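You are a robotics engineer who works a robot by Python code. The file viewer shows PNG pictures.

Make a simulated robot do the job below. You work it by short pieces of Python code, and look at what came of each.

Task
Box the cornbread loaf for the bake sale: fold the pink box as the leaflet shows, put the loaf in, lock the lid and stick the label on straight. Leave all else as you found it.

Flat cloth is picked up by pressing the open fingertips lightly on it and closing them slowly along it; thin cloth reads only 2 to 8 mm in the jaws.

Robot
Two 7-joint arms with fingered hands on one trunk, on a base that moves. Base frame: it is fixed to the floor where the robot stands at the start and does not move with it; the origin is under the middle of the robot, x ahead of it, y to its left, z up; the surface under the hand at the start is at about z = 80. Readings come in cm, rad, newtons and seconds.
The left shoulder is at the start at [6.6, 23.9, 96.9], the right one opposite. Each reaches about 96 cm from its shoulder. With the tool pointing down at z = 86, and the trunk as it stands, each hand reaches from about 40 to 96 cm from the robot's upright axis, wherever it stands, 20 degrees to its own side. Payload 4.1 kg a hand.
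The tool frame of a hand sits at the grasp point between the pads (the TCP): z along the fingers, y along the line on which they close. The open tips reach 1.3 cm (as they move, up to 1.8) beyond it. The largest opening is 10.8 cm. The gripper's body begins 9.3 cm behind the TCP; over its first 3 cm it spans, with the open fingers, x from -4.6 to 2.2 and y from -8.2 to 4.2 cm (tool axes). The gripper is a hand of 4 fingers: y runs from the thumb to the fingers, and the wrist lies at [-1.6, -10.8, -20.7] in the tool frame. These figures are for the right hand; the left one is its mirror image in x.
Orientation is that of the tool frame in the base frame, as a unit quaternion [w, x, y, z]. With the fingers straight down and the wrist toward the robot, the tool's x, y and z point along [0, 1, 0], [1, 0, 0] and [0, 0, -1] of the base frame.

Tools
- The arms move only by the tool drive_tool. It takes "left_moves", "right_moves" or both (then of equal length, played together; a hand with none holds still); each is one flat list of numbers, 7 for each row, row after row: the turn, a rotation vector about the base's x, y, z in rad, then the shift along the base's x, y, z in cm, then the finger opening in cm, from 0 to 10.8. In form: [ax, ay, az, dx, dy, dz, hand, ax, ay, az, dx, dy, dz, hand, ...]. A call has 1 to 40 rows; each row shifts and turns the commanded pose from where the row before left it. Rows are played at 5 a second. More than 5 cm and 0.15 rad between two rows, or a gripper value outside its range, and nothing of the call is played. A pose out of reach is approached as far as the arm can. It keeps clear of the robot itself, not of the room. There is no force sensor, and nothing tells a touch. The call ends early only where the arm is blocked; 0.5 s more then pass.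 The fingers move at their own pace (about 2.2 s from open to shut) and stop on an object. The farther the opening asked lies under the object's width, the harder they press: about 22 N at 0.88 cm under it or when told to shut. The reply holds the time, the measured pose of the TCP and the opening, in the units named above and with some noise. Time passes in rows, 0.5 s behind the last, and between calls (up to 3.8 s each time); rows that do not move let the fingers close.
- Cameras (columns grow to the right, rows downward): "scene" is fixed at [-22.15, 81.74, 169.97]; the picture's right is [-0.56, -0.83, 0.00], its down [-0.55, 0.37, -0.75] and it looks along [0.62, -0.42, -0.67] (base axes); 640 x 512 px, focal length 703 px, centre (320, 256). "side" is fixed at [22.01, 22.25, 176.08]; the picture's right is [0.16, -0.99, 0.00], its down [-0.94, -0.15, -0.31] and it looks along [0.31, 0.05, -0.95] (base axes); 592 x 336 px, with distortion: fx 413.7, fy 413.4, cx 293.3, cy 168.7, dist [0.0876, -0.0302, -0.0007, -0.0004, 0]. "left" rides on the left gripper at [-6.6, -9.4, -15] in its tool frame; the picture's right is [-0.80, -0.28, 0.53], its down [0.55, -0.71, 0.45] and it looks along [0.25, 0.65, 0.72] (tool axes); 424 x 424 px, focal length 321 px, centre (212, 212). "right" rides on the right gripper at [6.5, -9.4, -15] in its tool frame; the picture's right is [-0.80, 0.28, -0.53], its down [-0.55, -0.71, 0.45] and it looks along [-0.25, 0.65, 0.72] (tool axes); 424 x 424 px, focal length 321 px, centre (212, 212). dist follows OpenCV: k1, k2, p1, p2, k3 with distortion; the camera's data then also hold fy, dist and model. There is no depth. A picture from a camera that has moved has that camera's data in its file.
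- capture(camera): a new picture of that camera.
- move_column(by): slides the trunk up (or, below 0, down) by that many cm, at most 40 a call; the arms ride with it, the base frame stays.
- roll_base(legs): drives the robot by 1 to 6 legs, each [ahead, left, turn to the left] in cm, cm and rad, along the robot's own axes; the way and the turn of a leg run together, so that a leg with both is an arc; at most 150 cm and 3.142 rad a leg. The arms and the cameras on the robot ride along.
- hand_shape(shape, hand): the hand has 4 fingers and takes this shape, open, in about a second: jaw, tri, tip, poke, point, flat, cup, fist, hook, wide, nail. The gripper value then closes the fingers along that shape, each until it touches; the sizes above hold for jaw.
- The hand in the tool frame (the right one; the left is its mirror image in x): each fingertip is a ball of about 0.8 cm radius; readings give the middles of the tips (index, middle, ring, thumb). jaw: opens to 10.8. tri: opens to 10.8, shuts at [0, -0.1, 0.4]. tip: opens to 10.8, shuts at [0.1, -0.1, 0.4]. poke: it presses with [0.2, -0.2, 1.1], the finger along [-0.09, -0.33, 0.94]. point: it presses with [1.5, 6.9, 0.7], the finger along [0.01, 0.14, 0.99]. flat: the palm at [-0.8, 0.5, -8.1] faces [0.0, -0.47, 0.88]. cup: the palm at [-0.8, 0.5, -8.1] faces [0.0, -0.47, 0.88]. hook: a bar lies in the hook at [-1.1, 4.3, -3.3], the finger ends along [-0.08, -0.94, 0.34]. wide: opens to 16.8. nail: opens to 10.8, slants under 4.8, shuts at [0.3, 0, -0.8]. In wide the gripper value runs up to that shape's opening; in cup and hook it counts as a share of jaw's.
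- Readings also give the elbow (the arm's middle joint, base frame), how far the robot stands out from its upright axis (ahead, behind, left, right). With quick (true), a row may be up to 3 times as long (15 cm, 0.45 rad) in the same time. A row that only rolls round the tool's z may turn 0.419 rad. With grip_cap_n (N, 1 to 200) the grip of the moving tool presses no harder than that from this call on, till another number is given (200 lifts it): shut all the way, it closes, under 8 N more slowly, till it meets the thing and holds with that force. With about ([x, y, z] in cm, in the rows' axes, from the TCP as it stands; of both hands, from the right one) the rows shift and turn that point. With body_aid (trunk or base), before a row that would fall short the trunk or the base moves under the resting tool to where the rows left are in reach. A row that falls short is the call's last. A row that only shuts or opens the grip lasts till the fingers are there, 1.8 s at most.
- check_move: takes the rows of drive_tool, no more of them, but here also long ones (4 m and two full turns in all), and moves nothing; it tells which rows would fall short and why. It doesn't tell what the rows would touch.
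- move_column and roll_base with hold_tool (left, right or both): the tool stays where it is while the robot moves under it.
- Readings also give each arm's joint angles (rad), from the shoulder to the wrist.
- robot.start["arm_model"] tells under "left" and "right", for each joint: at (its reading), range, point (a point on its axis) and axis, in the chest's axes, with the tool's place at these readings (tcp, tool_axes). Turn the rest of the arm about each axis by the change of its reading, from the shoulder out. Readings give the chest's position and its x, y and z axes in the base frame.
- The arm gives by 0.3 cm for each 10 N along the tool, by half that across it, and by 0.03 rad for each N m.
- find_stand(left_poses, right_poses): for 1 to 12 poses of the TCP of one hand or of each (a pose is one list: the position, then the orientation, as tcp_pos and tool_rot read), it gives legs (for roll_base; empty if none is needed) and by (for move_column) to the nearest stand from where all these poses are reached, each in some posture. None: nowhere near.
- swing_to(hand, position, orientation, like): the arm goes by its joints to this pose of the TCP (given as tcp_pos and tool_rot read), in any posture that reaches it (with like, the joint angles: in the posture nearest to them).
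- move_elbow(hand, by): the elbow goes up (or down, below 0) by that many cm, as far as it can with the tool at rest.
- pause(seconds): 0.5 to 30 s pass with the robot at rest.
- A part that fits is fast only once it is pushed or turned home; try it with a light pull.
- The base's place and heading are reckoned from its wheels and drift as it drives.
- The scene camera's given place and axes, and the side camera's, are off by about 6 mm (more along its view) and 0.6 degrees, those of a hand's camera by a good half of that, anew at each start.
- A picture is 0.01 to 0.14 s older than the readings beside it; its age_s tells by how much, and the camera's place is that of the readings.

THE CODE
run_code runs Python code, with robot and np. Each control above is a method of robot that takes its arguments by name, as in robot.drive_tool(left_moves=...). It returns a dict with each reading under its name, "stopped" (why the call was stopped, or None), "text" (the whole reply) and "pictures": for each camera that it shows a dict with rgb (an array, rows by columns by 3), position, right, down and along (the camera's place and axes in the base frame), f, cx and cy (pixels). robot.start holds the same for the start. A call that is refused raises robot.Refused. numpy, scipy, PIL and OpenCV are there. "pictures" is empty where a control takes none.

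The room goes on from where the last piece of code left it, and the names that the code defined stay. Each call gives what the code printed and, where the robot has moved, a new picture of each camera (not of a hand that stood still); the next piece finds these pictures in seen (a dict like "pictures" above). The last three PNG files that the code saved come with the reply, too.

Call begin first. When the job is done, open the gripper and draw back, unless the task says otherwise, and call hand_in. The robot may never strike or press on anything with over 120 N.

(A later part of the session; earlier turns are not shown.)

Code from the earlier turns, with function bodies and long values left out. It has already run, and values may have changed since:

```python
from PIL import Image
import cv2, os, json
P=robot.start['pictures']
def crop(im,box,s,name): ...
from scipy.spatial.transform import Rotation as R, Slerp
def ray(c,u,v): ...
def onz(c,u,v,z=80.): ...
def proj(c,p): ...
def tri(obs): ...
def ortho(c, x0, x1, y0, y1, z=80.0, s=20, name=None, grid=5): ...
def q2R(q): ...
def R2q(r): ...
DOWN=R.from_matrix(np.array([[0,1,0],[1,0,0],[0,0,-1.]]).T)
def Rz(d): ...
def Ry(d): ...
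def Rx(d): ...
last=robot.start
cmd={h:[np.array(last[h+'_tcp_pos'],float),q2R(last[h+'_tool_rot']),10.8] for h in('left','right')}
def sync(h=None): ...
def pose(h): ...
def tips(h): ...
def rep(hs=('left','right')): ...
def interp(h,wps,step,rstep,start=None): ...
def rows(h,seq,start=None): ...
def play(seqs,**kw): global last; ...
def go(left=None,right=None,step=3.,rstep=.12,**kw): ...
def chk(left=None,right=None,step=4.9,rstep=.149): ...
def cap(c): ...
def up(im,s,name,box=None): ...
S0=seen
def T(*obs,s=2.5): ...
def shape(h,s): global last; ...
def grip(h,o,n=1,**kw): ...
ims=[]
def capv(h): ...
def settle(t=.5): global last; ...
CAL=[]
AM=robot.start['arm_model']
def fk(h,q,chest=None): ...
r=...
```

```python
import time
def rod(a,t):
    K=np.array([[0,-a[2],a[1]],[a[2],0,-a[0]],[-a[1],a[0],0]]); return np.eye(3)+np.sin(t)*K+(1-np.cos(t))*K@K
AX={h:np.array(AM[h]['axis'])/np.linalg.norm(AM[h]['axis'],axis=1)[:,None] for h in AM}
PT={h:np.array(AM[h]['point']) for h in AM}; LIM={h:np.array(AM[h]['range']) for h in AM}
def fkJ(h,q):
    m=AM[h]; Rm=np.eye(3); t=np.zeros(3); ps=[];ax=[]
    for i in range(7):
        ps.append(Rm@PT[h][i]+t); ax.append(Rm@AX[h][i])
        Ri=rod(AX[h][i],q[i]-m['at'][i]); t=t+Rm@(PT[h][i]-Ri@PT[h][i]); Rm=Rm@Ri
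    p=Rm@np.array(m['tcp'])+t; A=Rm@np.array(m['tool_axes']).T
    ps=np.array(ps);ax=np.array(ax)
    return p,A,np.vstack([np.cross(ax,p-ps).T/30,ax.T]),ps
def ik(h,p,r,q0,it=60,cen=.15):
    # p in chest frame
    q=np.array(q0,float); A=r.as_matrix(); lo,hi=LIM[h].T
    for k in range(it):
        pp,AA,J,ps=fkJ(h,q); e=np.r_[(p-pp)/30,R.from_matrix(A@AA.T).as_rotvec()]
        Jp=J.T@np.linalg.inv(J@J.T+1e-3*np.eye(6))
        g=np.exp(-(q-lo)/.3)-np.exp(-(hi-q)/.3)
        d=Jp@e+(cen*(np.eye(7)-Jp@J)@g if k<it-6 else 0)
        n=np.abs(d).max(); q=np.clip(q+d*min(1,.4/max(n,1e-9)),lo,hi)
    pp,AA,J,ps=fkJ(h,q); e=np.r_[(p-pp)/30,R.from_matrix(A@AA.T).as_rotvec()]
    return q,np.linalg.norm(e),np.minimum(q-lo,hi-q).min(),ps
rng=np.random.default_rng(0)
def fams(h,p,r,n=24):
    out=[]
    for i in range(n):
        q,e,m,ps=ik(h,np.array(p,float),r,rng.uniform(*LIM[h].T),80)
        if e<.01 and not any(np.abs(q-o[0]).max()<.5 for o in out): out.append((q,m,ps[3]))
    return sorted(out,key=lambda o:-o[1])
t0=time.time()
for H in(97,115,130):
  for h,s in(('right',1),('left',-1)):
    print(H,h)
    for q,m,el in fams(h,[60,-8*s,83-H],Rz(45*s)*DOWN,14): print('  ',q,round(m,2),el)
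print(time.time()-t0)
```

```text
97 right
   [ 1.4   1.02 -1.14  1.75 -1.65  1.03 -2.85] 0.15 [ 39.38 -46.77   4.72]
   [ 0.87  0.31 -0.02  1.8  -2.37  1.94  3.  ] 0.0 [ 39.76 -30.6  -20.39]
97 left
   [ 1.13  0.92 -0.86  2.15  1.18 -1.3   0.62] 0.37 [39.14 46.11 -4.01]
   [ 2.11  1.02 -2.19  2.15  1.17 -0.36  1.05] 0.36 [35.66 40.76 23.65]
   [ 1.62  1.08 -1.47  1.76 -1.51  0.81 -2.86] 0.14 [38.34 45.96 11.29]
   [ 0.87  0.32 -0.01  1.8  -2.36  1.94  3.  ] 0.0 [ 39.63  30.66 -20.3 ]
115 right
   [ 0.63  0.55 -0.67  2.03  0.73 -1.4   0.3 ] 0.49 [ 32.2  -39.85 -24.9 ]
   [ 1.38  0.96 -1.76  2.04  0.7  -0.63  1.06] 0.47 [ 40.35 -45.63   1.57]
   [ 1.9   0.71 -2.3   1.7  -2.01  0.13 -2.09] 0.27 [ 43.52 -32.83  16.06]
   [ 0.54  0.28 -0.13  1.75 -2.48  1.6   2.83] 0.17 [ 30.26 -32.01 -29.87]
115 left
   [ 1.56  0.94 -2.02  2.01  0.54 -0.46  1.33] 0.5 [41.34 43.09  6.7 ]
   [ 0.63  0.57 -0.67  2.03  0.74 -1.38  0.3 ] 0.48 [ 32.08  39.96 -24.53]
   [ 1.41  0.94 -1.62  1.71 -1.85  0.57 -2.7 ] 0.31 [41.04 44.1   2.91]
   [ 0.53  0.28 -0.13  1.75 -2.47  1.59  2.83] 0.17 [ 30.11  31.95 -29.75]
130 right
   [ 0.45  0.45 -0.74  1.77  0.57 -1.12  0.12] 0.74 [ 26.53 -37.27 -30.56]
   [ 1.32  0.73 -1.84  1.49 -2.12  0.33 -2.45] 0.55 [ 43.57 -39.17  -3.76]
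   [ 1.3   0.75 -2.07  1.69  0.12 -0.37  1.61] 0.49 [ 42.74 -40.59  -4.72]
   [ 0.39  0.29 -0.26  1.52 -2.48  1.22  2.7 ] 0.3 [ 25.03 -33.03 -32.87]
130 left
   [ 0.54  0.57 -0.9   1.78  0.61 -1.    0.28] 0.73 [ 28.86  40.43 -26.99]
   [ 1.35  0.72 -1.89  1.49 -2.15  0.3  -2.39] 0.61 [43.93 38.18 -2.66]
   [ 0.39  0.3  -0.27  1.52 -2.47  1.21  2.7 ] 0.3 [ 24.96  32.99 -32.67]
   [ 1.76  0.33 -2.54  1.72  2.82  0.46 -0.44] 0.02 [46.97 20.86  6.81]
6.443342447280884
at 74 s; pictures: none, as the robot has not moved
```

```python
QN=np.array([0.45,0.45,-0.74,1.77,0.57,-1.12,0.12])
for H in(122,130,137):
  for pos in([50,-14,81],[60,0,82],[72,-5,90]):
    print('H',H,pos)
    for pit in(-25,0,30,60):
        L=[]
        for sg in(-1,1):
            q=QN.copy(); l=[]
            for yaw in ([30,0,-30,-60] if sg<0 else [60,90,120,150]):
                q,e,m,ps=ik('right',np.array(pos)-[0,0,H],Rz(yaw)*Ry(-pit)*DOWN,q,40); l.append(m if e<.01 else -1)
            L=l[::-1] if sg<0 else L+l
        print('   pitch',pit,np.array(L))
```

```text
H 122 [50, -14, 81]
   pitch -25 [0.36 0.37 0.39 0.43 0.44 0.45 0.45 0.45]
   pitch 0 [0.13 0.18 0.31 0.28 0.33 0.46 0.63 0.64]
   pitch 30 [0.2  0.46 0.43 0.34 0.37 0.67 0.58 0.24]
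   pitch 60 [ 0.22  0.32  0.14  0.58  0.67  0.84  0.22 -1.  ]
H 122 [60, 0, 82]
   pitch -25 [0.47 0.56 0.56 0.51 0.62 0.77 0.81 0.78]
   pitch 0 [0.   0.13 0.42 0.67 0.71 0.86 0.79 0.53]
   pitch 30 [ 0.05  0.3   0.5   0.65  0.66  0.91  0.53 -1.  ]
   pitch 60 [-1.    0.25 -1.    0.43  0.85  0.84 -1.   -1.  ]
H 122 [72, -5, 90]
   pitch -25 [0.58 0.59 0.59 0.54 0.61 0.67 0.65 0.59]
   pitch 0 [ 0.22  0.3   0.55  0.74  0.88  0.8   0.47 -1.  ]
   pitch 30 [ 0.18  0.4   0.59  0.77  0.9   0.81 -1.   -1.  ]
   pitch 60 [ 0.09  0.08 -1.    0.57  0.79  0.4  -1.   -1.  ]
H 130 [50, -14, 81]
   pitch -25 [0.39 0.46 0.52 0.54 0.6  0.6  0.6  0.59]
   pitch 0 [0.22 0.38 0.51 0.46 0.5  0.61 0.78 0.69]
   pitch 30 [0.24 0.44 0.49 0.56 0.55 0.83 0.55 0.2 ]
   pitch 60 [ 0.2   0.35  0.28  0.79  0.96  0.67 -1.   -1.  ]
H 130 [60, 0, 82]
   pitch -25 [0.48 0.54 0.58 0.6  0.71 0.76 0.76 0.74]
   pitch 0 [0.12 0.33 0.61 0.72 0.83 0.9  0.8  0.54]
   pitch 30 [ 0.07  0.3   0.44  0.6   0.84  0.89  0.33 -1.  ]
   pitch 60 [-1.    0.22  0.11  0.44  0.98  0.54 -1.   -1.  ]
H 130 [72, -5, 90]
   pitch -25 [0.56 0.61 0.64 0.64 0.71 0.71 0.69 0.64]
   pitch 0 [ 0.19  0.4   0.67  0.79  0.87  0.84 -1.   -1.  ]
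   pitch 30 [ 0.18  0.38  0.52  0.72  0.97  0.75 -1.   -1.  ]
   pitch 60 [-1.    0.24 -1.    0.57  1.02 -1.   -1.   -1.  ]
H 137 [50, -14, 81]
   pitch -25 [0.38 0.49 0.58 0.64 0.75 0.77 0.77 0.76]
   pitch 0 [0.32 0.56 0.71 0.65 0.67 0.78 0.96 0.72]
   pitch 30 [ 0.07 -1.    0.18  0.77  0.76  0.61  0.63 -1.  ]
   pitch 60 [ 0.15  0.36  0.42  0.78  0.97  0.38 -1.   -1.  ]
H 137 [60, 0, 82]
   pitch -25 [0.51 0.6  0.64 0.6  0.64 0.66 0.65 0.64]
   pitch 0 [ 0.28  0.44  0.56  0.66  0.77  0.82  0.67 -1.  ]
   pitch 30 [-1.    0.24  0.33  0.5   0.92  0.56 -1.   -1.  ]
   pitch 60 [-1.    0.12  0.24  0.46  0.81 -1.   -1.   -1.  ]
H 137 [72, -5, 90]
   pitch -25 [0.61 0.67 0.65 0.6  0.6  0.58 0.54 0.52]
   pitch 0 [ 0.36  0.55  0.66  0.73  0.81  0.72 -1.   -1.  ]
   pitch 30 [ 0.17  0.33  0.43  0.64  0.91 -1.   -1.   -1.  ]
   pitch 60 [-1.    0.21  0.14  0.58  0.71 -1.   -1.   -1.  ]
at 74 s; pictures: none, as the robot has not moved
```

```python
class Short(Exception): pass
def play(seqs,check=True,tol=1.2,**kw):
    global last
    n=max(len(s) for s in seqs.values())
    for h in seqs: seqs[h]=seqs[h]+[seqs[h][-1]]*(n-len(seqs[h]))
    for i in range(0,n,40):
        a={h+'_moves':rows(h,s[i:i+40]) for h,s in seqs.items()}
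        if check and any(np.abs(np.array(v).reshape(-1,7)[:,:6]).max()>1e-6 for v in a.values()):
            r=robot.check_move(**a)
            if 'every row is in reach' not in r['text']: raise Short('CHECK: '+r['text'])
        last=robot.drive_tool(**a,**kw)
        for h,s in seqs.items(): cmd[h]=list(s[i:i+40][-1])
        bad=last['stopped'] or 'short' in last['text']
        for h in seqs:
            p,r=pose(h)
            if np.linalg.norm(p-cmd[h][0])>tol or np.degrees((r*cmd[h][1].inv()).magnitude())>4: bad=True
        if bad:
            rep(list(seqs)); print(last['text'][:600])
            for h in seqs: sync(h)
            raise Short('fell short')
    return True
def column(by):
    global last
    last=robot.move_column(by=by); sync()
def swing(h,p,r,like=None):
    global last
    kw={} if like is None else dict(like=[float(x) for x in like])
    last=robot.swing_to(hand=h,position=[float(x) for x in p],orientation=[float(x) for x in R2q(r)],**kw); sync(h)
    if last['stopped']: print('STOPPED',last['stopped'])
column(33); rep()
for h,s in(('right',1),('left',-1)):
    p=np.array([52,-36*s,118.]); r=Rz(20*s)*Ry(-20)*DOWN
    q,e,m,ps=ik(h,p-[0,0,130],r,QN); print(q,e,m)
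    try: swing(h,p,r,q)
    except Exception as ex: print(ex)
rep(); print(last['text'])
```

```text
left pos [ 31.28  58.18 144.97] err [0. 0. 0.] rerr [0. 0. 0.] open 0.02 j [ 1.22  2.37 -0.62  2.05  1.89 -1.76  1.4 ]
right pos [ 39.21 -32.5  138.06] err [0. 0. 0.] rerr [0. 0. 0.] open 10.37 j [ 1.83  1.94 -1.1   2.11 -1.22  1.45 -2.5 ]
[ 0.02  1.3   0.16  2.47  1.02 -1.04  0.59] 1.295240534075539e-15 0.04242184099349222
[ 0.01  1.29  0.18  2.46  1.03 -1.03  0.57] 9.244376880226412e-16 0.05048709911586213
left pos [ 52.04  36.03 118.02] err [0. 0. 0.] rerr [0. 0. 0.] open 0.02 j [-0.01  1.31  0.2   2.48  1.03 -1.03  0.59]
right pos [ 51.98 -36.02 117.9 ] err [0.03 0.   0.  ] rerr [-0.16 -0.03 -0.03] open 10.37 j [-0.01  1.31  0.2   2.48  1.04 -1.03  0.59]
t: 86.5
left_tcp_pos: [52.04, 36.03, 118.02]
left_tool_rot: [0.142, 0.806, 0.566, 0.101]
left_opening: 0.02
left_shape: flat
left_fingertips: [[-1.18, 9.96, -2.23], [1.05, 11.33, -2.13], [3.48, 10.58, -2.58], [-1.42, 5.4, -3.0]]
left_joint angles: [-0.009, 1.311, 0.197, 2.482, 1.035, -1.026, 0.595]
left_elbow: [10.09, 61.44, 120.26]
right_tcp_pos: [51.98, -36.02, 117.9]
right_tool_rot: [0.1, 0.566, 0.806, 0.14]
right_opening: 10.37
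right_shape: flat
right_fingertips: [[1.33, 10.39, -2.57], [-1.12, 11.53, -2.18], [-3.47, 10.57, -2.57], [1.43, 5.36, -3.01]]
right_joint angles: [-0.007, 1.307, 0.201, 2.478, 1.04, -1.033, 0.588]
right_elbow: [9.91, -61.06, 120.15]
trunk travel left (down, up): [-80.5, 13.5]
robot x, y, heading: [-0.01, 0.16, 0.0]
stands out: [63.1, 28.9, 69.2, 69.2]
chest position: [0.23, 0.04, 129.67]
chest axes: [[1.0, 0.0, -0.0021], [0.0, 1.0, 0.0], [0.0021, 0.0, 1.0]]
at 86 s; pictures: scene, right, left, side
```

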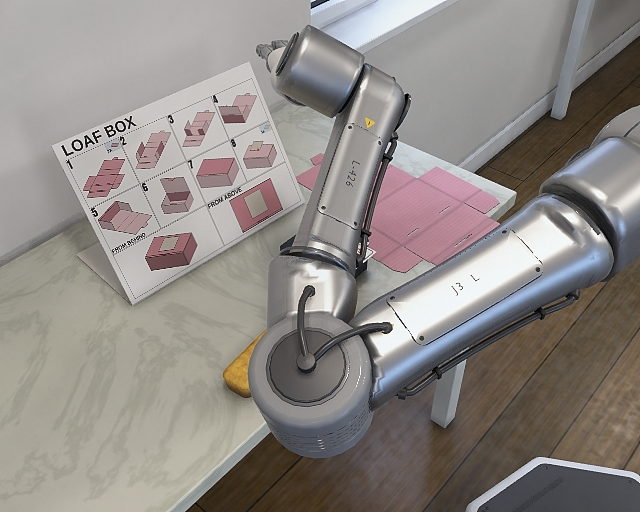

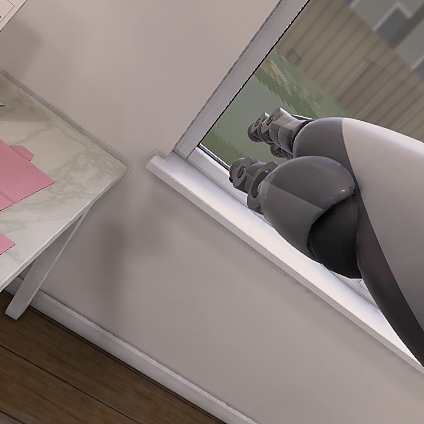

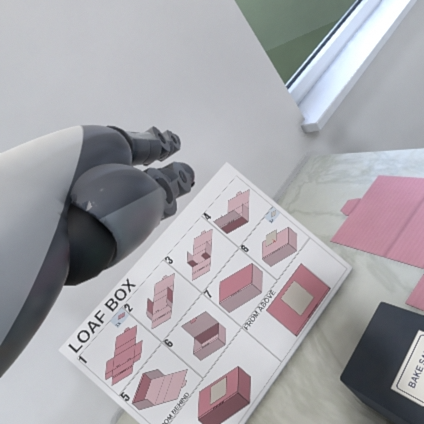

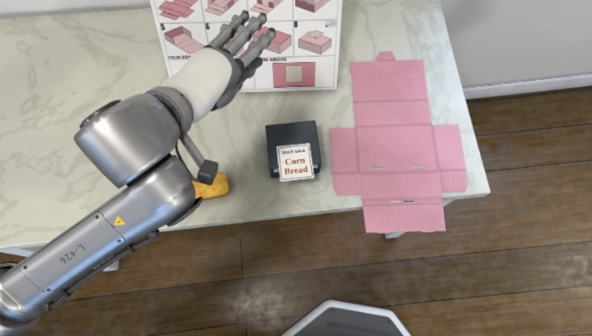

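```python
CAL0=CAL; CAL=[]
go(left=[([50,42,100],DOWN)],right=[([52,-25,102],Rz(20)*DOWN)]); rep()
for p,r in (([54,0,100],Rz(40)*Ry(10)*DOWN),([60,4,98],Rz(85)*Ry(10)*DOWN),([50,-4,100],Rz(-10)*Ry(10)*DOWN),([66,-4,97],Rz(20)*Ry(15)*DOWN),([52,-8,91],Rz(50)*DOWN)):
    try: go(right=[(p,r)]); settle(); rep(['right']); CAL.append(capv('right'))
    except Short as e: print(e)
go(right=[([52,-15,98],Rz(30)*DOWN),([50,-32,98],Rz(20)*DOWN)])
go(left=[([50,30,102],Rz(-20)*DOWN)])
for p,r in (([52,10,100],Rz(-20)*Ry(10)*DOWN),([58,6,98],Rz(-70)*Ry(10)*DOWN),([50,10,100],Rz(20)*Ry(10)*DOWN),([64,10,98],Rz(0)*Ry(15)*DOWN),([48,10,93],Rz(-30)*DOWN)):
    try: go(left=[(p,r)]); settle(); rep(['left']); CAL.append(capv('left'))
    except Short as e: print(e)
go(left=[([48,15,102],Rz(-20)*DOWN),([45,50,100],DOWN)])
Image.fromarray(np.vstack([np.hstack([c['rgb'] for c in (CAL+CAL)[i:i+4]]) for i in (0,4,8)])).save('a.png')
CAL.append(capv('scene'));CAL.append(capv('side'))
```

```text
left pos [50.16 42.08 99.96] err [ 0.16  0.08 -0.04] rerr [-0.24  0.08 -0.16] open 0.02 j [-0.04  1.19 -0.15  2.33  0.72 -1.23  0.79]
right pos [ 51.9  -25.23 102.16] err [-0.1  -0.23  0.16] rerr [-0.04 -0.25  0.2 ] open 10.37 j [ 0.38  1.06 -0.53  2.44  0.72 -1.37  0.79]
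right pos [ 53.79  -0.01 100.01] err [-0.21 -0.01  0.01] rerr [ 0.18 -0.18  0.16] open 10.37 j [ 0.86  0.52 -0.94  2.13  0.76 -1.6   0.75]
right pos [59.95  3.96 98.15] err [-0.05 -0.04  0.15] rerr [-0.11  0.05  0.28] open 10.37 j [ 1.04  0.46 -0.96  1.72  1.24 -1.34 -0.19]
right pos [ 50.15  -4.14 100.04] err [ 0.15 -0.14  0.04] rerr [ 0.1  -0.24  0.22] open 10.37 j [ 0.87  0.53 -1.08  2.29  0.6  -2.    1.71]
right pos [66.34 -3.93 97.08] err [0.34 0.07 0.08] rerr [0.33 0.07 0.08] open 10.37 j [ 1.09  0.58 -1.13  1.71  0.92 -1.37  0.94]
right pos [52.09 -8.1  91.26] err [ 0.09 -0.1   0.26] rerr [0.19 0.18 0.12] open 10.37 j [ 0.75  0.89 -1.21  2.2   0.61 -0.98  0.66]
left pos [ 51.95   9.71 100.1 ] err [-0.05 -0.29  0.1 ] rerr [-0.26  0.1  -0.01] open 0.02 j [ 0.69  0.65 -0.83  2.31  0.66 -1.75  0.98]
left pos [58.11  5.93 97.89] err [ 0.11 -0.07 -0.11] rerr [0.1  0.22 0.13] open 0.02 j [ 0.87  0.66 -0.87  1.97  1.12 -1.38  0.04]
left pos [50.    9.87 99.91] err [ 0.   -0.13 -0.09] rerr [-0.13 -0.06 -0.05] open 0.02 j [ 0.85  0.67 -1.07  2.36  0.66 -2.02  1.86]
left pos [64.13  9.68 98.01] err [ 0.13 -0.32  0.01] rerr [-0.15  0.29  0.1 ] open 0.02 j [ 1.05  0.72 -1.13  1.87  0.88 -1.5   1.31]
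left pos [47.96  9.74 92.95] err [-0.04 -0.26 -0.05] rerr [-0.06  0.1   0.1 ] open 0.02 j [ 0.71  0.91 -1.28  2.37  0.32 -1.25  1.13]
at 126 s; pictures: scene, right, left, side, a.png
```

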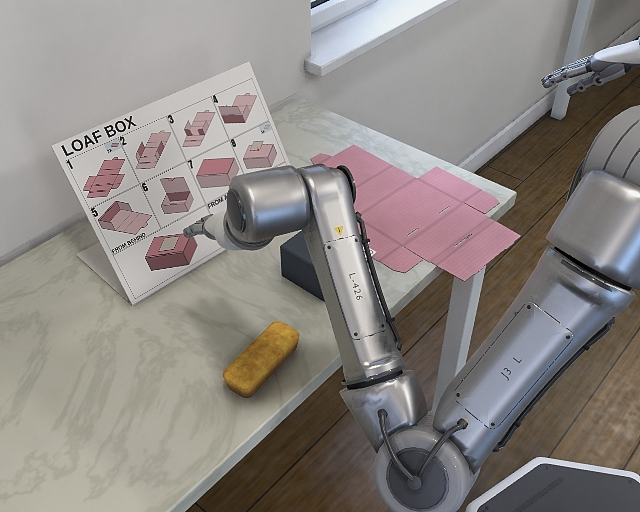

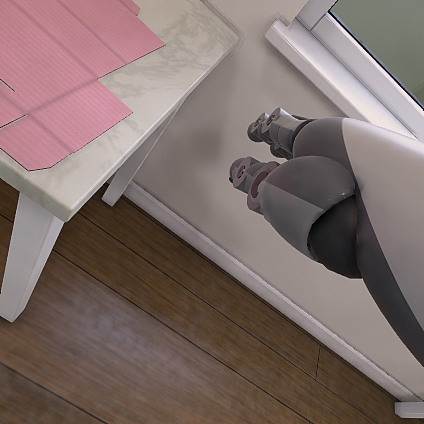

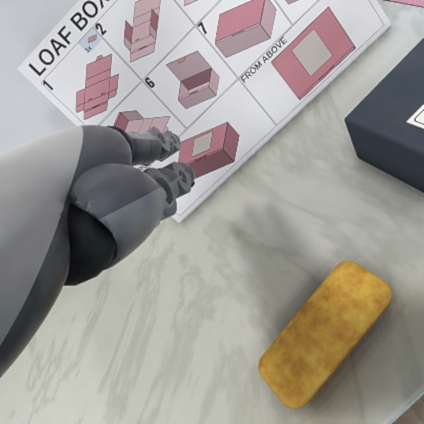

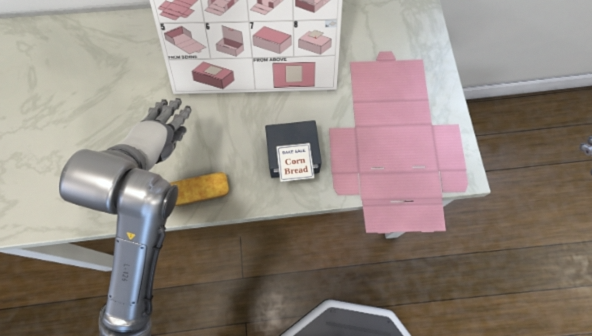

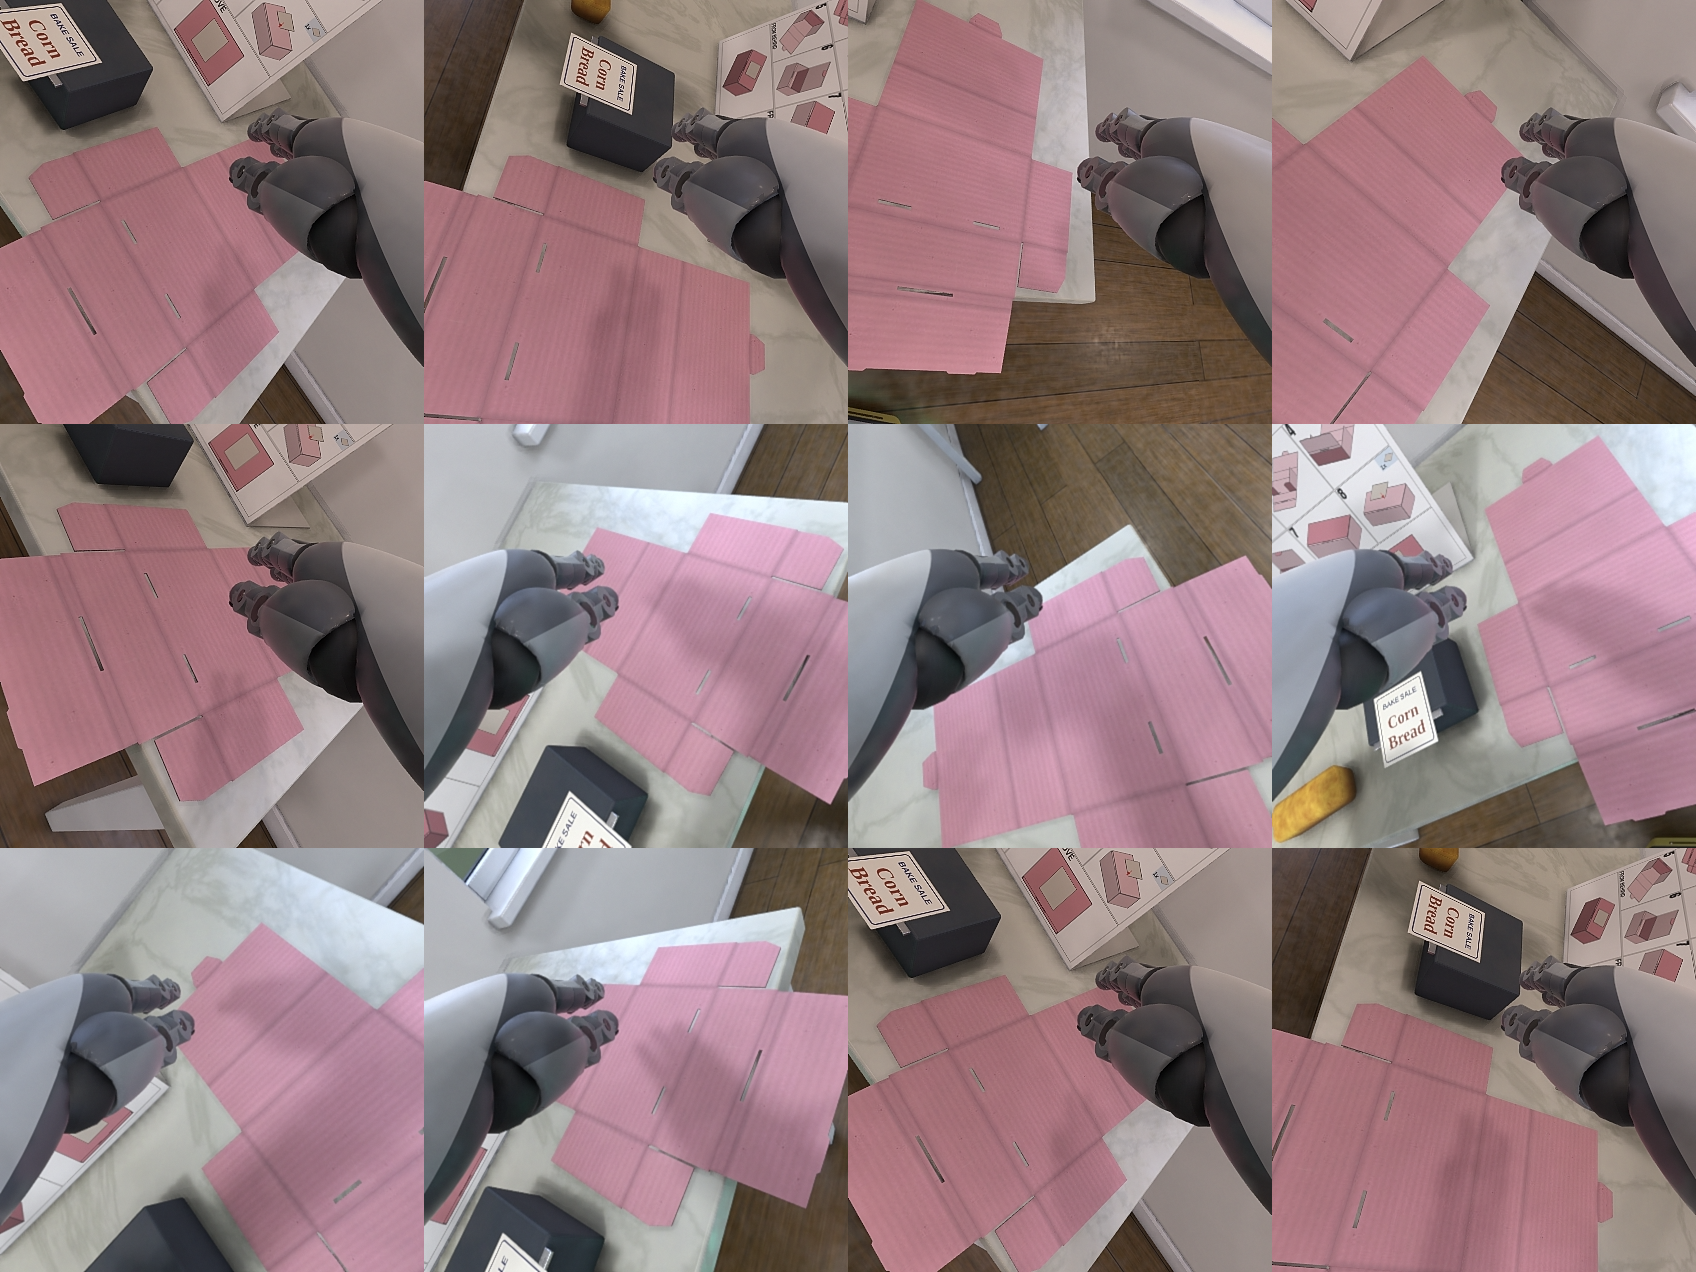

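```python
from scipy.optimize import least_squares
from scipy.ndimage import map_coordinates, gaussian_filter
CORR={k:np.zeros(6) for k in('left','right','scene','side')}
def cc(c,name=None,x=None):
    name=name or c['cam']; x=CORR[name] if x is None else x
    if c.get('fixed'): return c
    A=np.array([c['right'],c['down'],c['along']]).T
    A2=A@R.from_rotvec(x[3:]).as_matrix()
    d=dict(c); d['position']=np.array(c['position'])+A@x[:3]; d['right'],d['down'],d['along']=A2.T; d['cam']=name; d['fixed']=True
    return d
def pink(c):
    f=c['rgb'].astype(float)+8; return (f[...,0]-f[...,1])/(f[...,0]+f[...,1])+0.5*(f[...,2]-f[...,1])/(f[...,2]+f[...,1])
def pinkl(c):
    f=c['rgb'].astype(float); return f[...,0]+.5*f[...,2]-1.5*f[...,1]
def edges(d):
    Wl,Ul,Vs,Ue,Wi,Ui,Ut=d; E=[]
    for s in(1,-1):
        E+=[((7,s*Wl),(Ul-.6,s*Wl),(0,s)),((Ul,s*3.2),(Ul,s*9),(1,0)),((6.1,s*10.3),(6.1,s*15.4),(1,0)),((-5.4,s*Vs),(5.4,s*Vs),(0,s)),((-Ue,s*10.5),(-Ue,s*14.3),(-1,0)),((-19.7,s*Wi),(-14.6,s*Wi),(0,s))]
    E+=[((-Ui,-2.8),(-Ui,2.8),(-1,0)),((Ut,-1.1),(Ut,1.1),(1,0))]
    return E
def b2w(bp,uv,dz=0):
    uv=np.atleast_2d(uv); c,s=np.cos(bp[3]),np.sin(bp[3])
    return np.stack([bp[0]+c*uv[:,0]-s*uv[:,1],bp[1]+s*uv[:,0]+c*uv[:,1],np.full(len(uv),bp[2]+dz)],-1)
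views=CAL[:10]+[dict(P['scene'],cam='scene'),dict(S0['side'],cam='side')]
bp=np.array([63.0,3.45,80.8,np.radians(10.6)]); dims=np.array([9.6,24.9,16.1,11.4,9.3,20.3,27.7])
def measure(bp,dims,rad):
    M=[]
    for vi,c in enumerate(views):
        c2=cc(c); pk=gaussian_filter(pinkl(c),.6); H,W=pk.shape
        for ei,(a,b,n) in enumerate(edges(dims)):
            a,b,n=map(np.array,(a,b,n)); N=max(3,int(np.linalg.norm(b-a)/.8))
            for t in np.linspace(0,1,N):
                m=a+(b-a)*t; p=proj(c2,b2w(bp,[m,m+n*.2,m+(b-a)/np.linalg.norm(b-a)*.2]))
                tg=p[2]-p[0]; nn=np.array([tg[1],-tg[0]]);nn/=np.linalg.norm(nn); nn*=np.sign(nn@(p[1]-p[0]))
                if not(rad+3<p[0,0]<W-rad-3 and rad+3<p[0,1]<H-rad-3): continue
                ss=np.arange(-rad-2,rad+2.01,.25); xy=p[0]+ss[:,None]*nn
                v=map_coordinates(pk,[xy[:,1]-.5,xy[:,0]-.5],order=1)
                hi,lo=v[:4].mean(),v[-4:].mean()
                if hi<45 or lo>hi-30: continue
                k=np.where((v[:-1]>(hi+lo)/2)&(v[1:]<=(hi+lo)/2))[0]
                if len(k)!=1: continue
                k=k[0]; s0=ss[k]+.25*(v[k]-(hi+lo)/2)/(v[k]-v[k+1])
                M.append((vi,ei,t,*(p[0]+s0*nn),*nn))
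    return np.array(M)
names=['left','right','scene','side']
def res(x,M):
    bp=x[:4];dims=x[4:11];E=edges(dims);out=[]
    A=np.array([e[0] for e in E]);B=np.array([e[1] for e in E])
    for vi,c in enumerate(views):
        m=M[M[:,0]==vi]; 
        if not len(m): continue
        k=names.index(c['cam']); c2=cc(c,x=x[11+6*k:17+6*k]); ei=m[:,1].astype(int)
        p=proj(c2,b2w(bp,A[ei]+(B[ei]-A[ei])*m[:,2:3])); out.append(((p-m[:,3:5])*m[:,5:7]).sum(1))
    pr=x[11:].reshape(4,6)/np.array([[.3]*3+[.006]*3]*2+[[.6,.6,1]+[.01]*3]*2)
    return np.concatenate(out+[pr.ravel()*1.5])
x=np.r_[bp,dims,np.zeros(24)]
for rad in(9,5,3):
    M=measure(x[:4],x[4:11],rad); s=least_squares(res,x,args=(M,),loss='soft_l1',f_scale=1.,x_scale='jac'); x=s.x
    for k,n in enumerate(names): CORR[n]=x[11+6*k:17+6*k]
    print(len(M),np.std(s.fun[:len(M)]),x[:3],np.degrees(x[3]),x[4:11])
for n in names: print(n,CORR[n][:3],np.degrees(CORR[n][3:]))
print([ (int((M[:,0]==i).sum()),round(float(np.sqrt(np.mean(s.fun[:len(M)][M[:,0]==i]**2))),2)) for i in range(len(views))])
bp=x[:4].copy(); dims=x[4:11].copy()
def orthob(c,bp,u0,u1,v0,v1,dz=0,s=25,grid=2):
    H=int((u1-u0)*s);W=int((v1-v0)*s)
    U,Vv=np.meshgrid(u1-(np.arange(H)+.5)/s,v1-(np.arange(W)+.5)/s,indexing='ij')
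    uv=proj(c,b2w(bp,np.stack([U.ravel(),Vv.ravel()],-1),dz)).reshape(H,W,2).astype(np.float32)
    im=np.ascontiguousarray(cv2.remap(c['rgb'],uv[...,0]-.5,uv[...,1]-.5,cv2.INTER_CUBIC))
    if grid:
        for u in np.arange(np.ceil(u0/grid)*grid,u1,grid):
            r=int((u1-u)*s); cv2.putText(im,'%g'%u,(2,r+4),0,0.4,(0,0,255),1)
            for v in np.arange(np.ceil(v0/grid)*grid,v1,grid): cv2.drawMarker(im,(int((v1-v)*s),r),(0,0,255),cv2.MARKER_CROSS,5,1)
        for v in np.arange(np.ceil(v0/grid)*grid,v1,grid): cv2.putText(im,'%g'%v,(int((v1-v)*s)-5,H-4),0,0.4,(0,0,255),1)
    return im
Image.fromarray(orthob(cc(views[0]),bp,-22,10,-18,18,s=32)).save('a.png')
Image.fromarray(orthob(cc(views[3]),bp,-8,30,-18,18,s=28)).save('b.png')
```

```text
972 0.7756993302790494 [62.73  3.36 80.21] 11.104445688273474 [ 9.61 25.03 16.2  11.43  9.28 20.52 27.83]
998 0.5458389506153319 [62.73  3.36 80.18] 11.118244439248132 [ 9.61 25.03 16.21 11.42  9.28 20.55 27.82]
1008 0.5035046680390817 [62.72  3.36 80.17] 11.120867376602103 [ 9.61 25.03 16.21 11.42  9.28 20.55 27.81]
left [ 0.05 -0.06  0.02] [-0.34 -0.17  0.01]
right [0.01 0.24 0.17] [-0.03 -0.27 -0.46]
scene [ 0.06 -0.04  0.69] [-0.16 -0.31 -0.09]
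side [-0.09 -0.05 -0.24] [ 0.04 -0.09 -0.2 ]
[(83, 1.03), (62, 0.55), (92, 0.27), (74, 0.25), (68, 0.66), (87, 0.51), (82, 0.64), (92, 0.34), (69, 0.51), (72, 0.51), (104, 0.16), (123, 0.11)]
at 126 s; pictures: a.png, b.png
```

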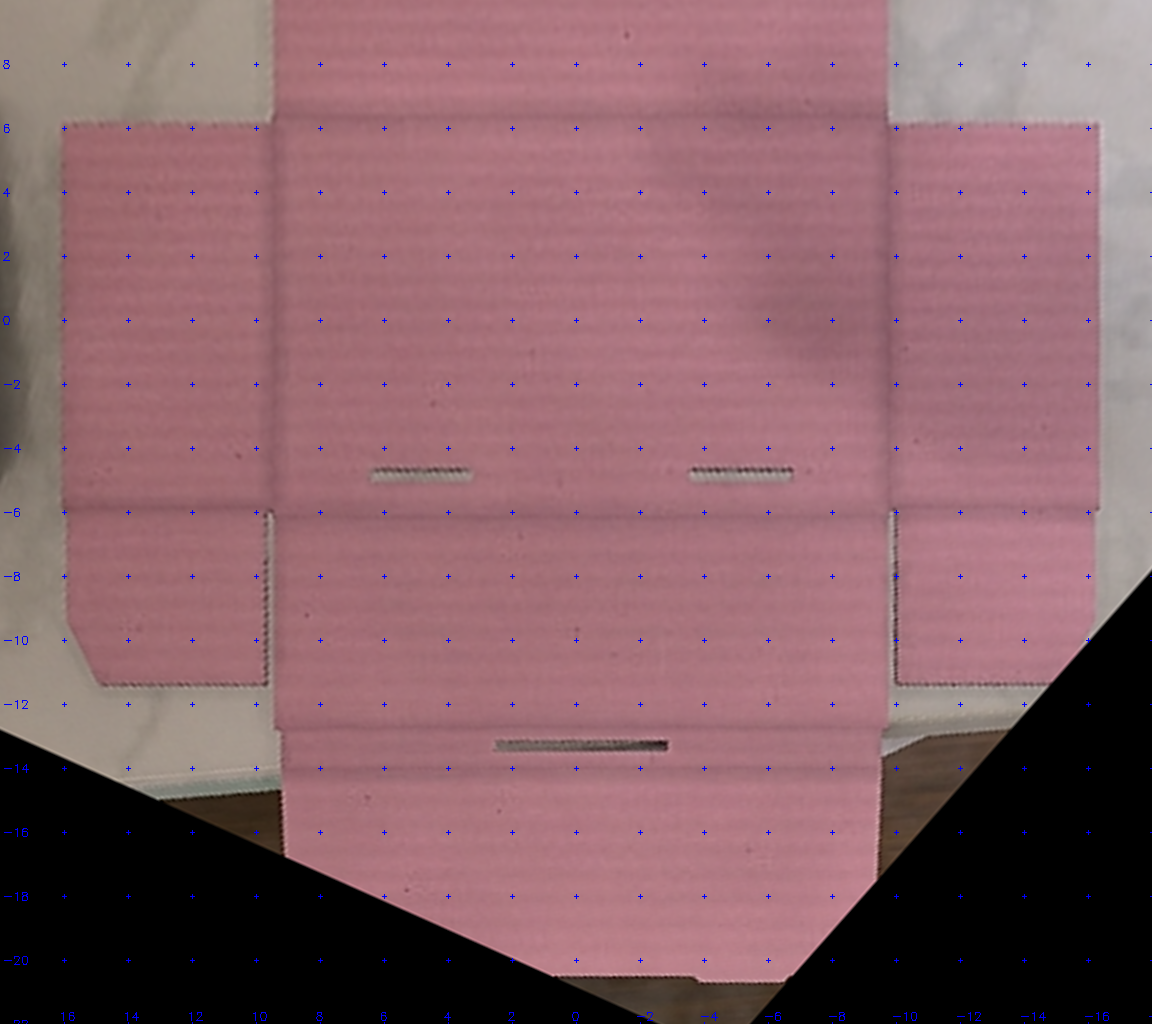

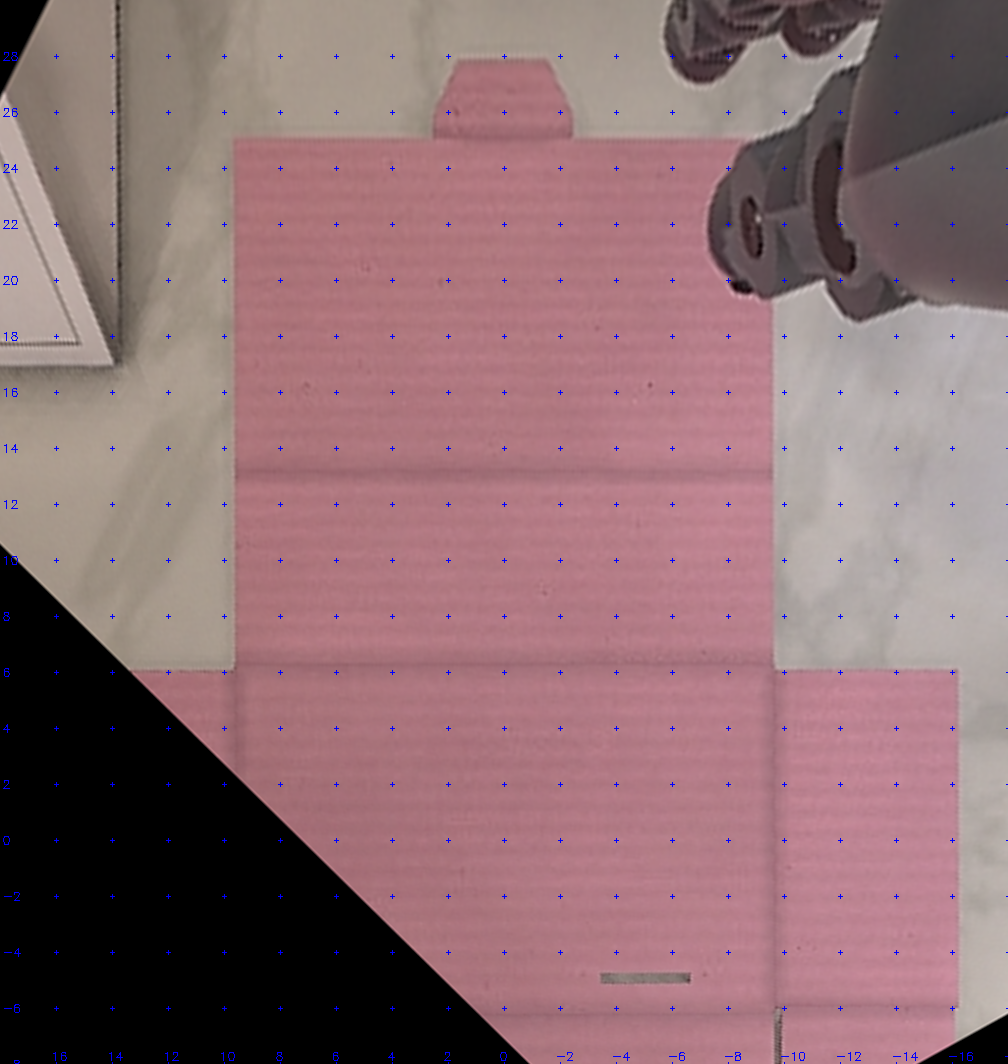

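```python
def cap(h):
    c=dict(robot.capture(camera=h)['pictures'][h]); return cc(c,h)
def Tm(Rm=np.eye(3),t=(0,0,0)):
    M=np.eye(4);M[:3,:3]=Rm;M[:3,3]=t;return M
def hinge(pt,ax,deg):
    Rm=rod(np.array(ax,float),np.radians(deg)); pt=np.array(pt,float); return Tm(Rm,pt-Rm@pt)
HZ=-0.0
PAN={'base':[(-6.2,9.6),(6.3,9.6),(6.3,-9.6),(-6.2,-9.6)],
 'back':[(6.3,9.6),(13.15,9.6),(13.15,-9.6),(6.3,-9.6)],
 'lid':[(13.15,9.6),(25.03,9.6),(25.03,-9.6),(13.15,-9.6)],
 'tab':[(25.03,2.5),(25.8,2.5),(27.85,1.6),(27.85,-1.6),(25.8,-2.5),(25.03,-2.5)],
 'front':[(-6.2,9.6),(-12.85,9.6),(-12.85,-9.6),(-6.2,-9.6)],
 'top':[(-12.85,9.3),(-14.1,9.3),(-14.1,-9.3),(-12.85,-9.3)],
 'inner':[(-14.1,9.3),(-20.55,9.3),(-20.55,6.55),(-20.78,6.45),(-20.78,3.65),(-20.55,3.55),(-20.55,-3.55),(-20.78,-3.65),(-20.78,-6.45),(-20.55,-6.55),(-20.55,-9.3),(-14.1,-9.3)]}
for s,n in((1,'L'),(-1,'R')):
    PAN['side'+n]=[(6.1,9.6*s),(6.1,16.2*s),(-6,16.2*s),(-6,9.6*s)]
    PAN['ear'+n]=[(-6,9.85*s),(-6,16.05*s),(-9.5,16.05*s),(-11.42,15*s),(-11.42,9.85*s)]
HOLES={'base':[[(-4.72,3.45*s),(-4.72,6.65*s),(-5.08,6.65*s),(-5.08,3.45*s)] for s in(1,-1)],'top':[[(-13.15,2.72),(-13.52,2.72),(-13.52,-2.72),(-13.15,-2.72)]]}
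st=dict(x=bp[0],y=bp[1],z=bp[2],yaw=np.degrees(bp[3]),pitch=0,roll=0,sL=0,sR=0,eL=0,eR=0,f=0,t1=0,t2=0,b=0,l=0,tb=0)
ST0=dict(st)
def frames(st):
    B=Tm((Rz(st['yaw'])*Ry(st['pitch'])*Rx(st['roll'])).as_matrix(),(st['x'],st['y'],st['z'])); F={'base':B}
    F['back']=B@hinge((6.3,0,HZ),(0,-1,0),st['b']); F['lid']=F['back']@hinge((13.15,0,HZ),(0,-1,0),st['l']); F['tab']=F['lid']@hinge((25.03,0,HZ),(0,-1,0),st['tb'])
    F['front']=B@hinge((-6.2,0,HZ),(0,1,0),st['f']); F['top']=F['front']@hinge((-12.85,0,HZ),(0,1,0),st['t1']); F['inner']=F['top']@hinge((-14.1,0,HZ),(0,1,0),st['t2'])
    for s,n in((1,'L'),(-1,'R')):
        F['side'+n]=B@hinge((0,9.6*s,HZ),(s,0,0),st['s'+n]); F['ear'+n]=F['side'+n]@hinge((-6,0,HZ),(0,1,0),st['e'+n])
    return F
def pw(pan,uvz,s=None):
    M=frames(s or st)[pan]; a=np.atleast_2d(np.array(uvz,float))
    if a.shape[1]==2: a=np.c_[a,np.zeros(len(a))]
    o=a@M[:3,:3].T+M[:3,3]; return o if np.ndim(uvz)>1 else o[0]
def B(u,v,z=0): return pw('base',(u,v,z))
def toB(p,pan='base'):
    M=frames(st)[pan]; return (np.array(p)-M[:3,3])@M[:3,:3]
def over(c,s=None,sc=2.,box=None,col=(0,255,255),pts=None,draw=True):
    I=Image.fromarray(c['rgb']); box=box or (0,0,I.width,I.height); I=I.crop(box); im=np.array(I.resize((int(I.width*sc),int(I.height*sc)),Image.BICUBIC))
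    o=np.array(box[:2])
    if draw:
      for n,poly in PAN.items():
        for pl in [poly]+HOLES.get(n,[]):
            W_=pw(n,pl,s)
            for a,b in zip(W_,np.roll(W_,-1,0)):
                L=a+(b-a)*np.linspace(0,1,max(2,int(np.linalg.norm(b-a)/.4)))[:,None]; L=L[(L-c['position'])@c['along']>2]
                if len(L):
                    for q in (proj(c,L)-o)*sc:
                        if abs(q).max()<5000: cv2.circle(im,(int(q[0]*16-8),int(q[1]*16-8)),14,col,-1,cv2.LINE_AA,4)
    if pts is not None:
        for q in (proj(c,pts)-o)*sc: cv2.drawMarker(im,(int(q[0]),int(q[1])),(255,255,0),cv2.MARKER_CROSS,9,1)
    return im
def boxat(c,p,half):
    q=proj(c,p)[0]; return (int(q[0]-half),int(q[1]-half),int(q[0]+half),int(q[1]+half))
def save(name,*ims):
    H=max(i.shape[0] for i in ims); Image.fromarray(np.hstack([np.pad(i,((0,H-i.shape[0]),(0,0),(0,0))) for i in ims])).save(name)
def look(cams=('left','right'),draw=True,sc=2.,ctr=None):
    global C
    C={k:cap(k) for k in list(cams)+['scene','side']}
    ctr=B(0,0,3) if ctr is None else ctr
    tp=np.vstack([tips('left'),tips('right')]) if draw else None
    if cams: save('a.png',*[over(C[k],sc=sc,pts=tp,draw=draw) for k in cams])
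    save('b.png',over(C['scene'],sc=3.5,box=boxat(C['scene'],ctr,120),pts=tp,draw=draw),over(C['side'],sc=5,box=boxat(C['side'],ctr,84),pts=tp,draw=draw))
sd=cc(views[11]); sn=cc(views[10])
save('a.png',orthob(sd,bp,-22,14,-24,60,dz=-.17,s=18,grid=4))
save('b.png',orthob(cc(views[2]),bp,-18,6,-24,6,dz=-.17,s=28,grid=2),orthob(cc(views[7]),bp,-18,14,6,36,dz=-.17,s=28,grid=2))
save('c.png',over(cc(views[0]),sc=2),over(cc(views[7]),sc=2))
```

```text
at 126 s; pictures: a.png, b.png, c.png
```

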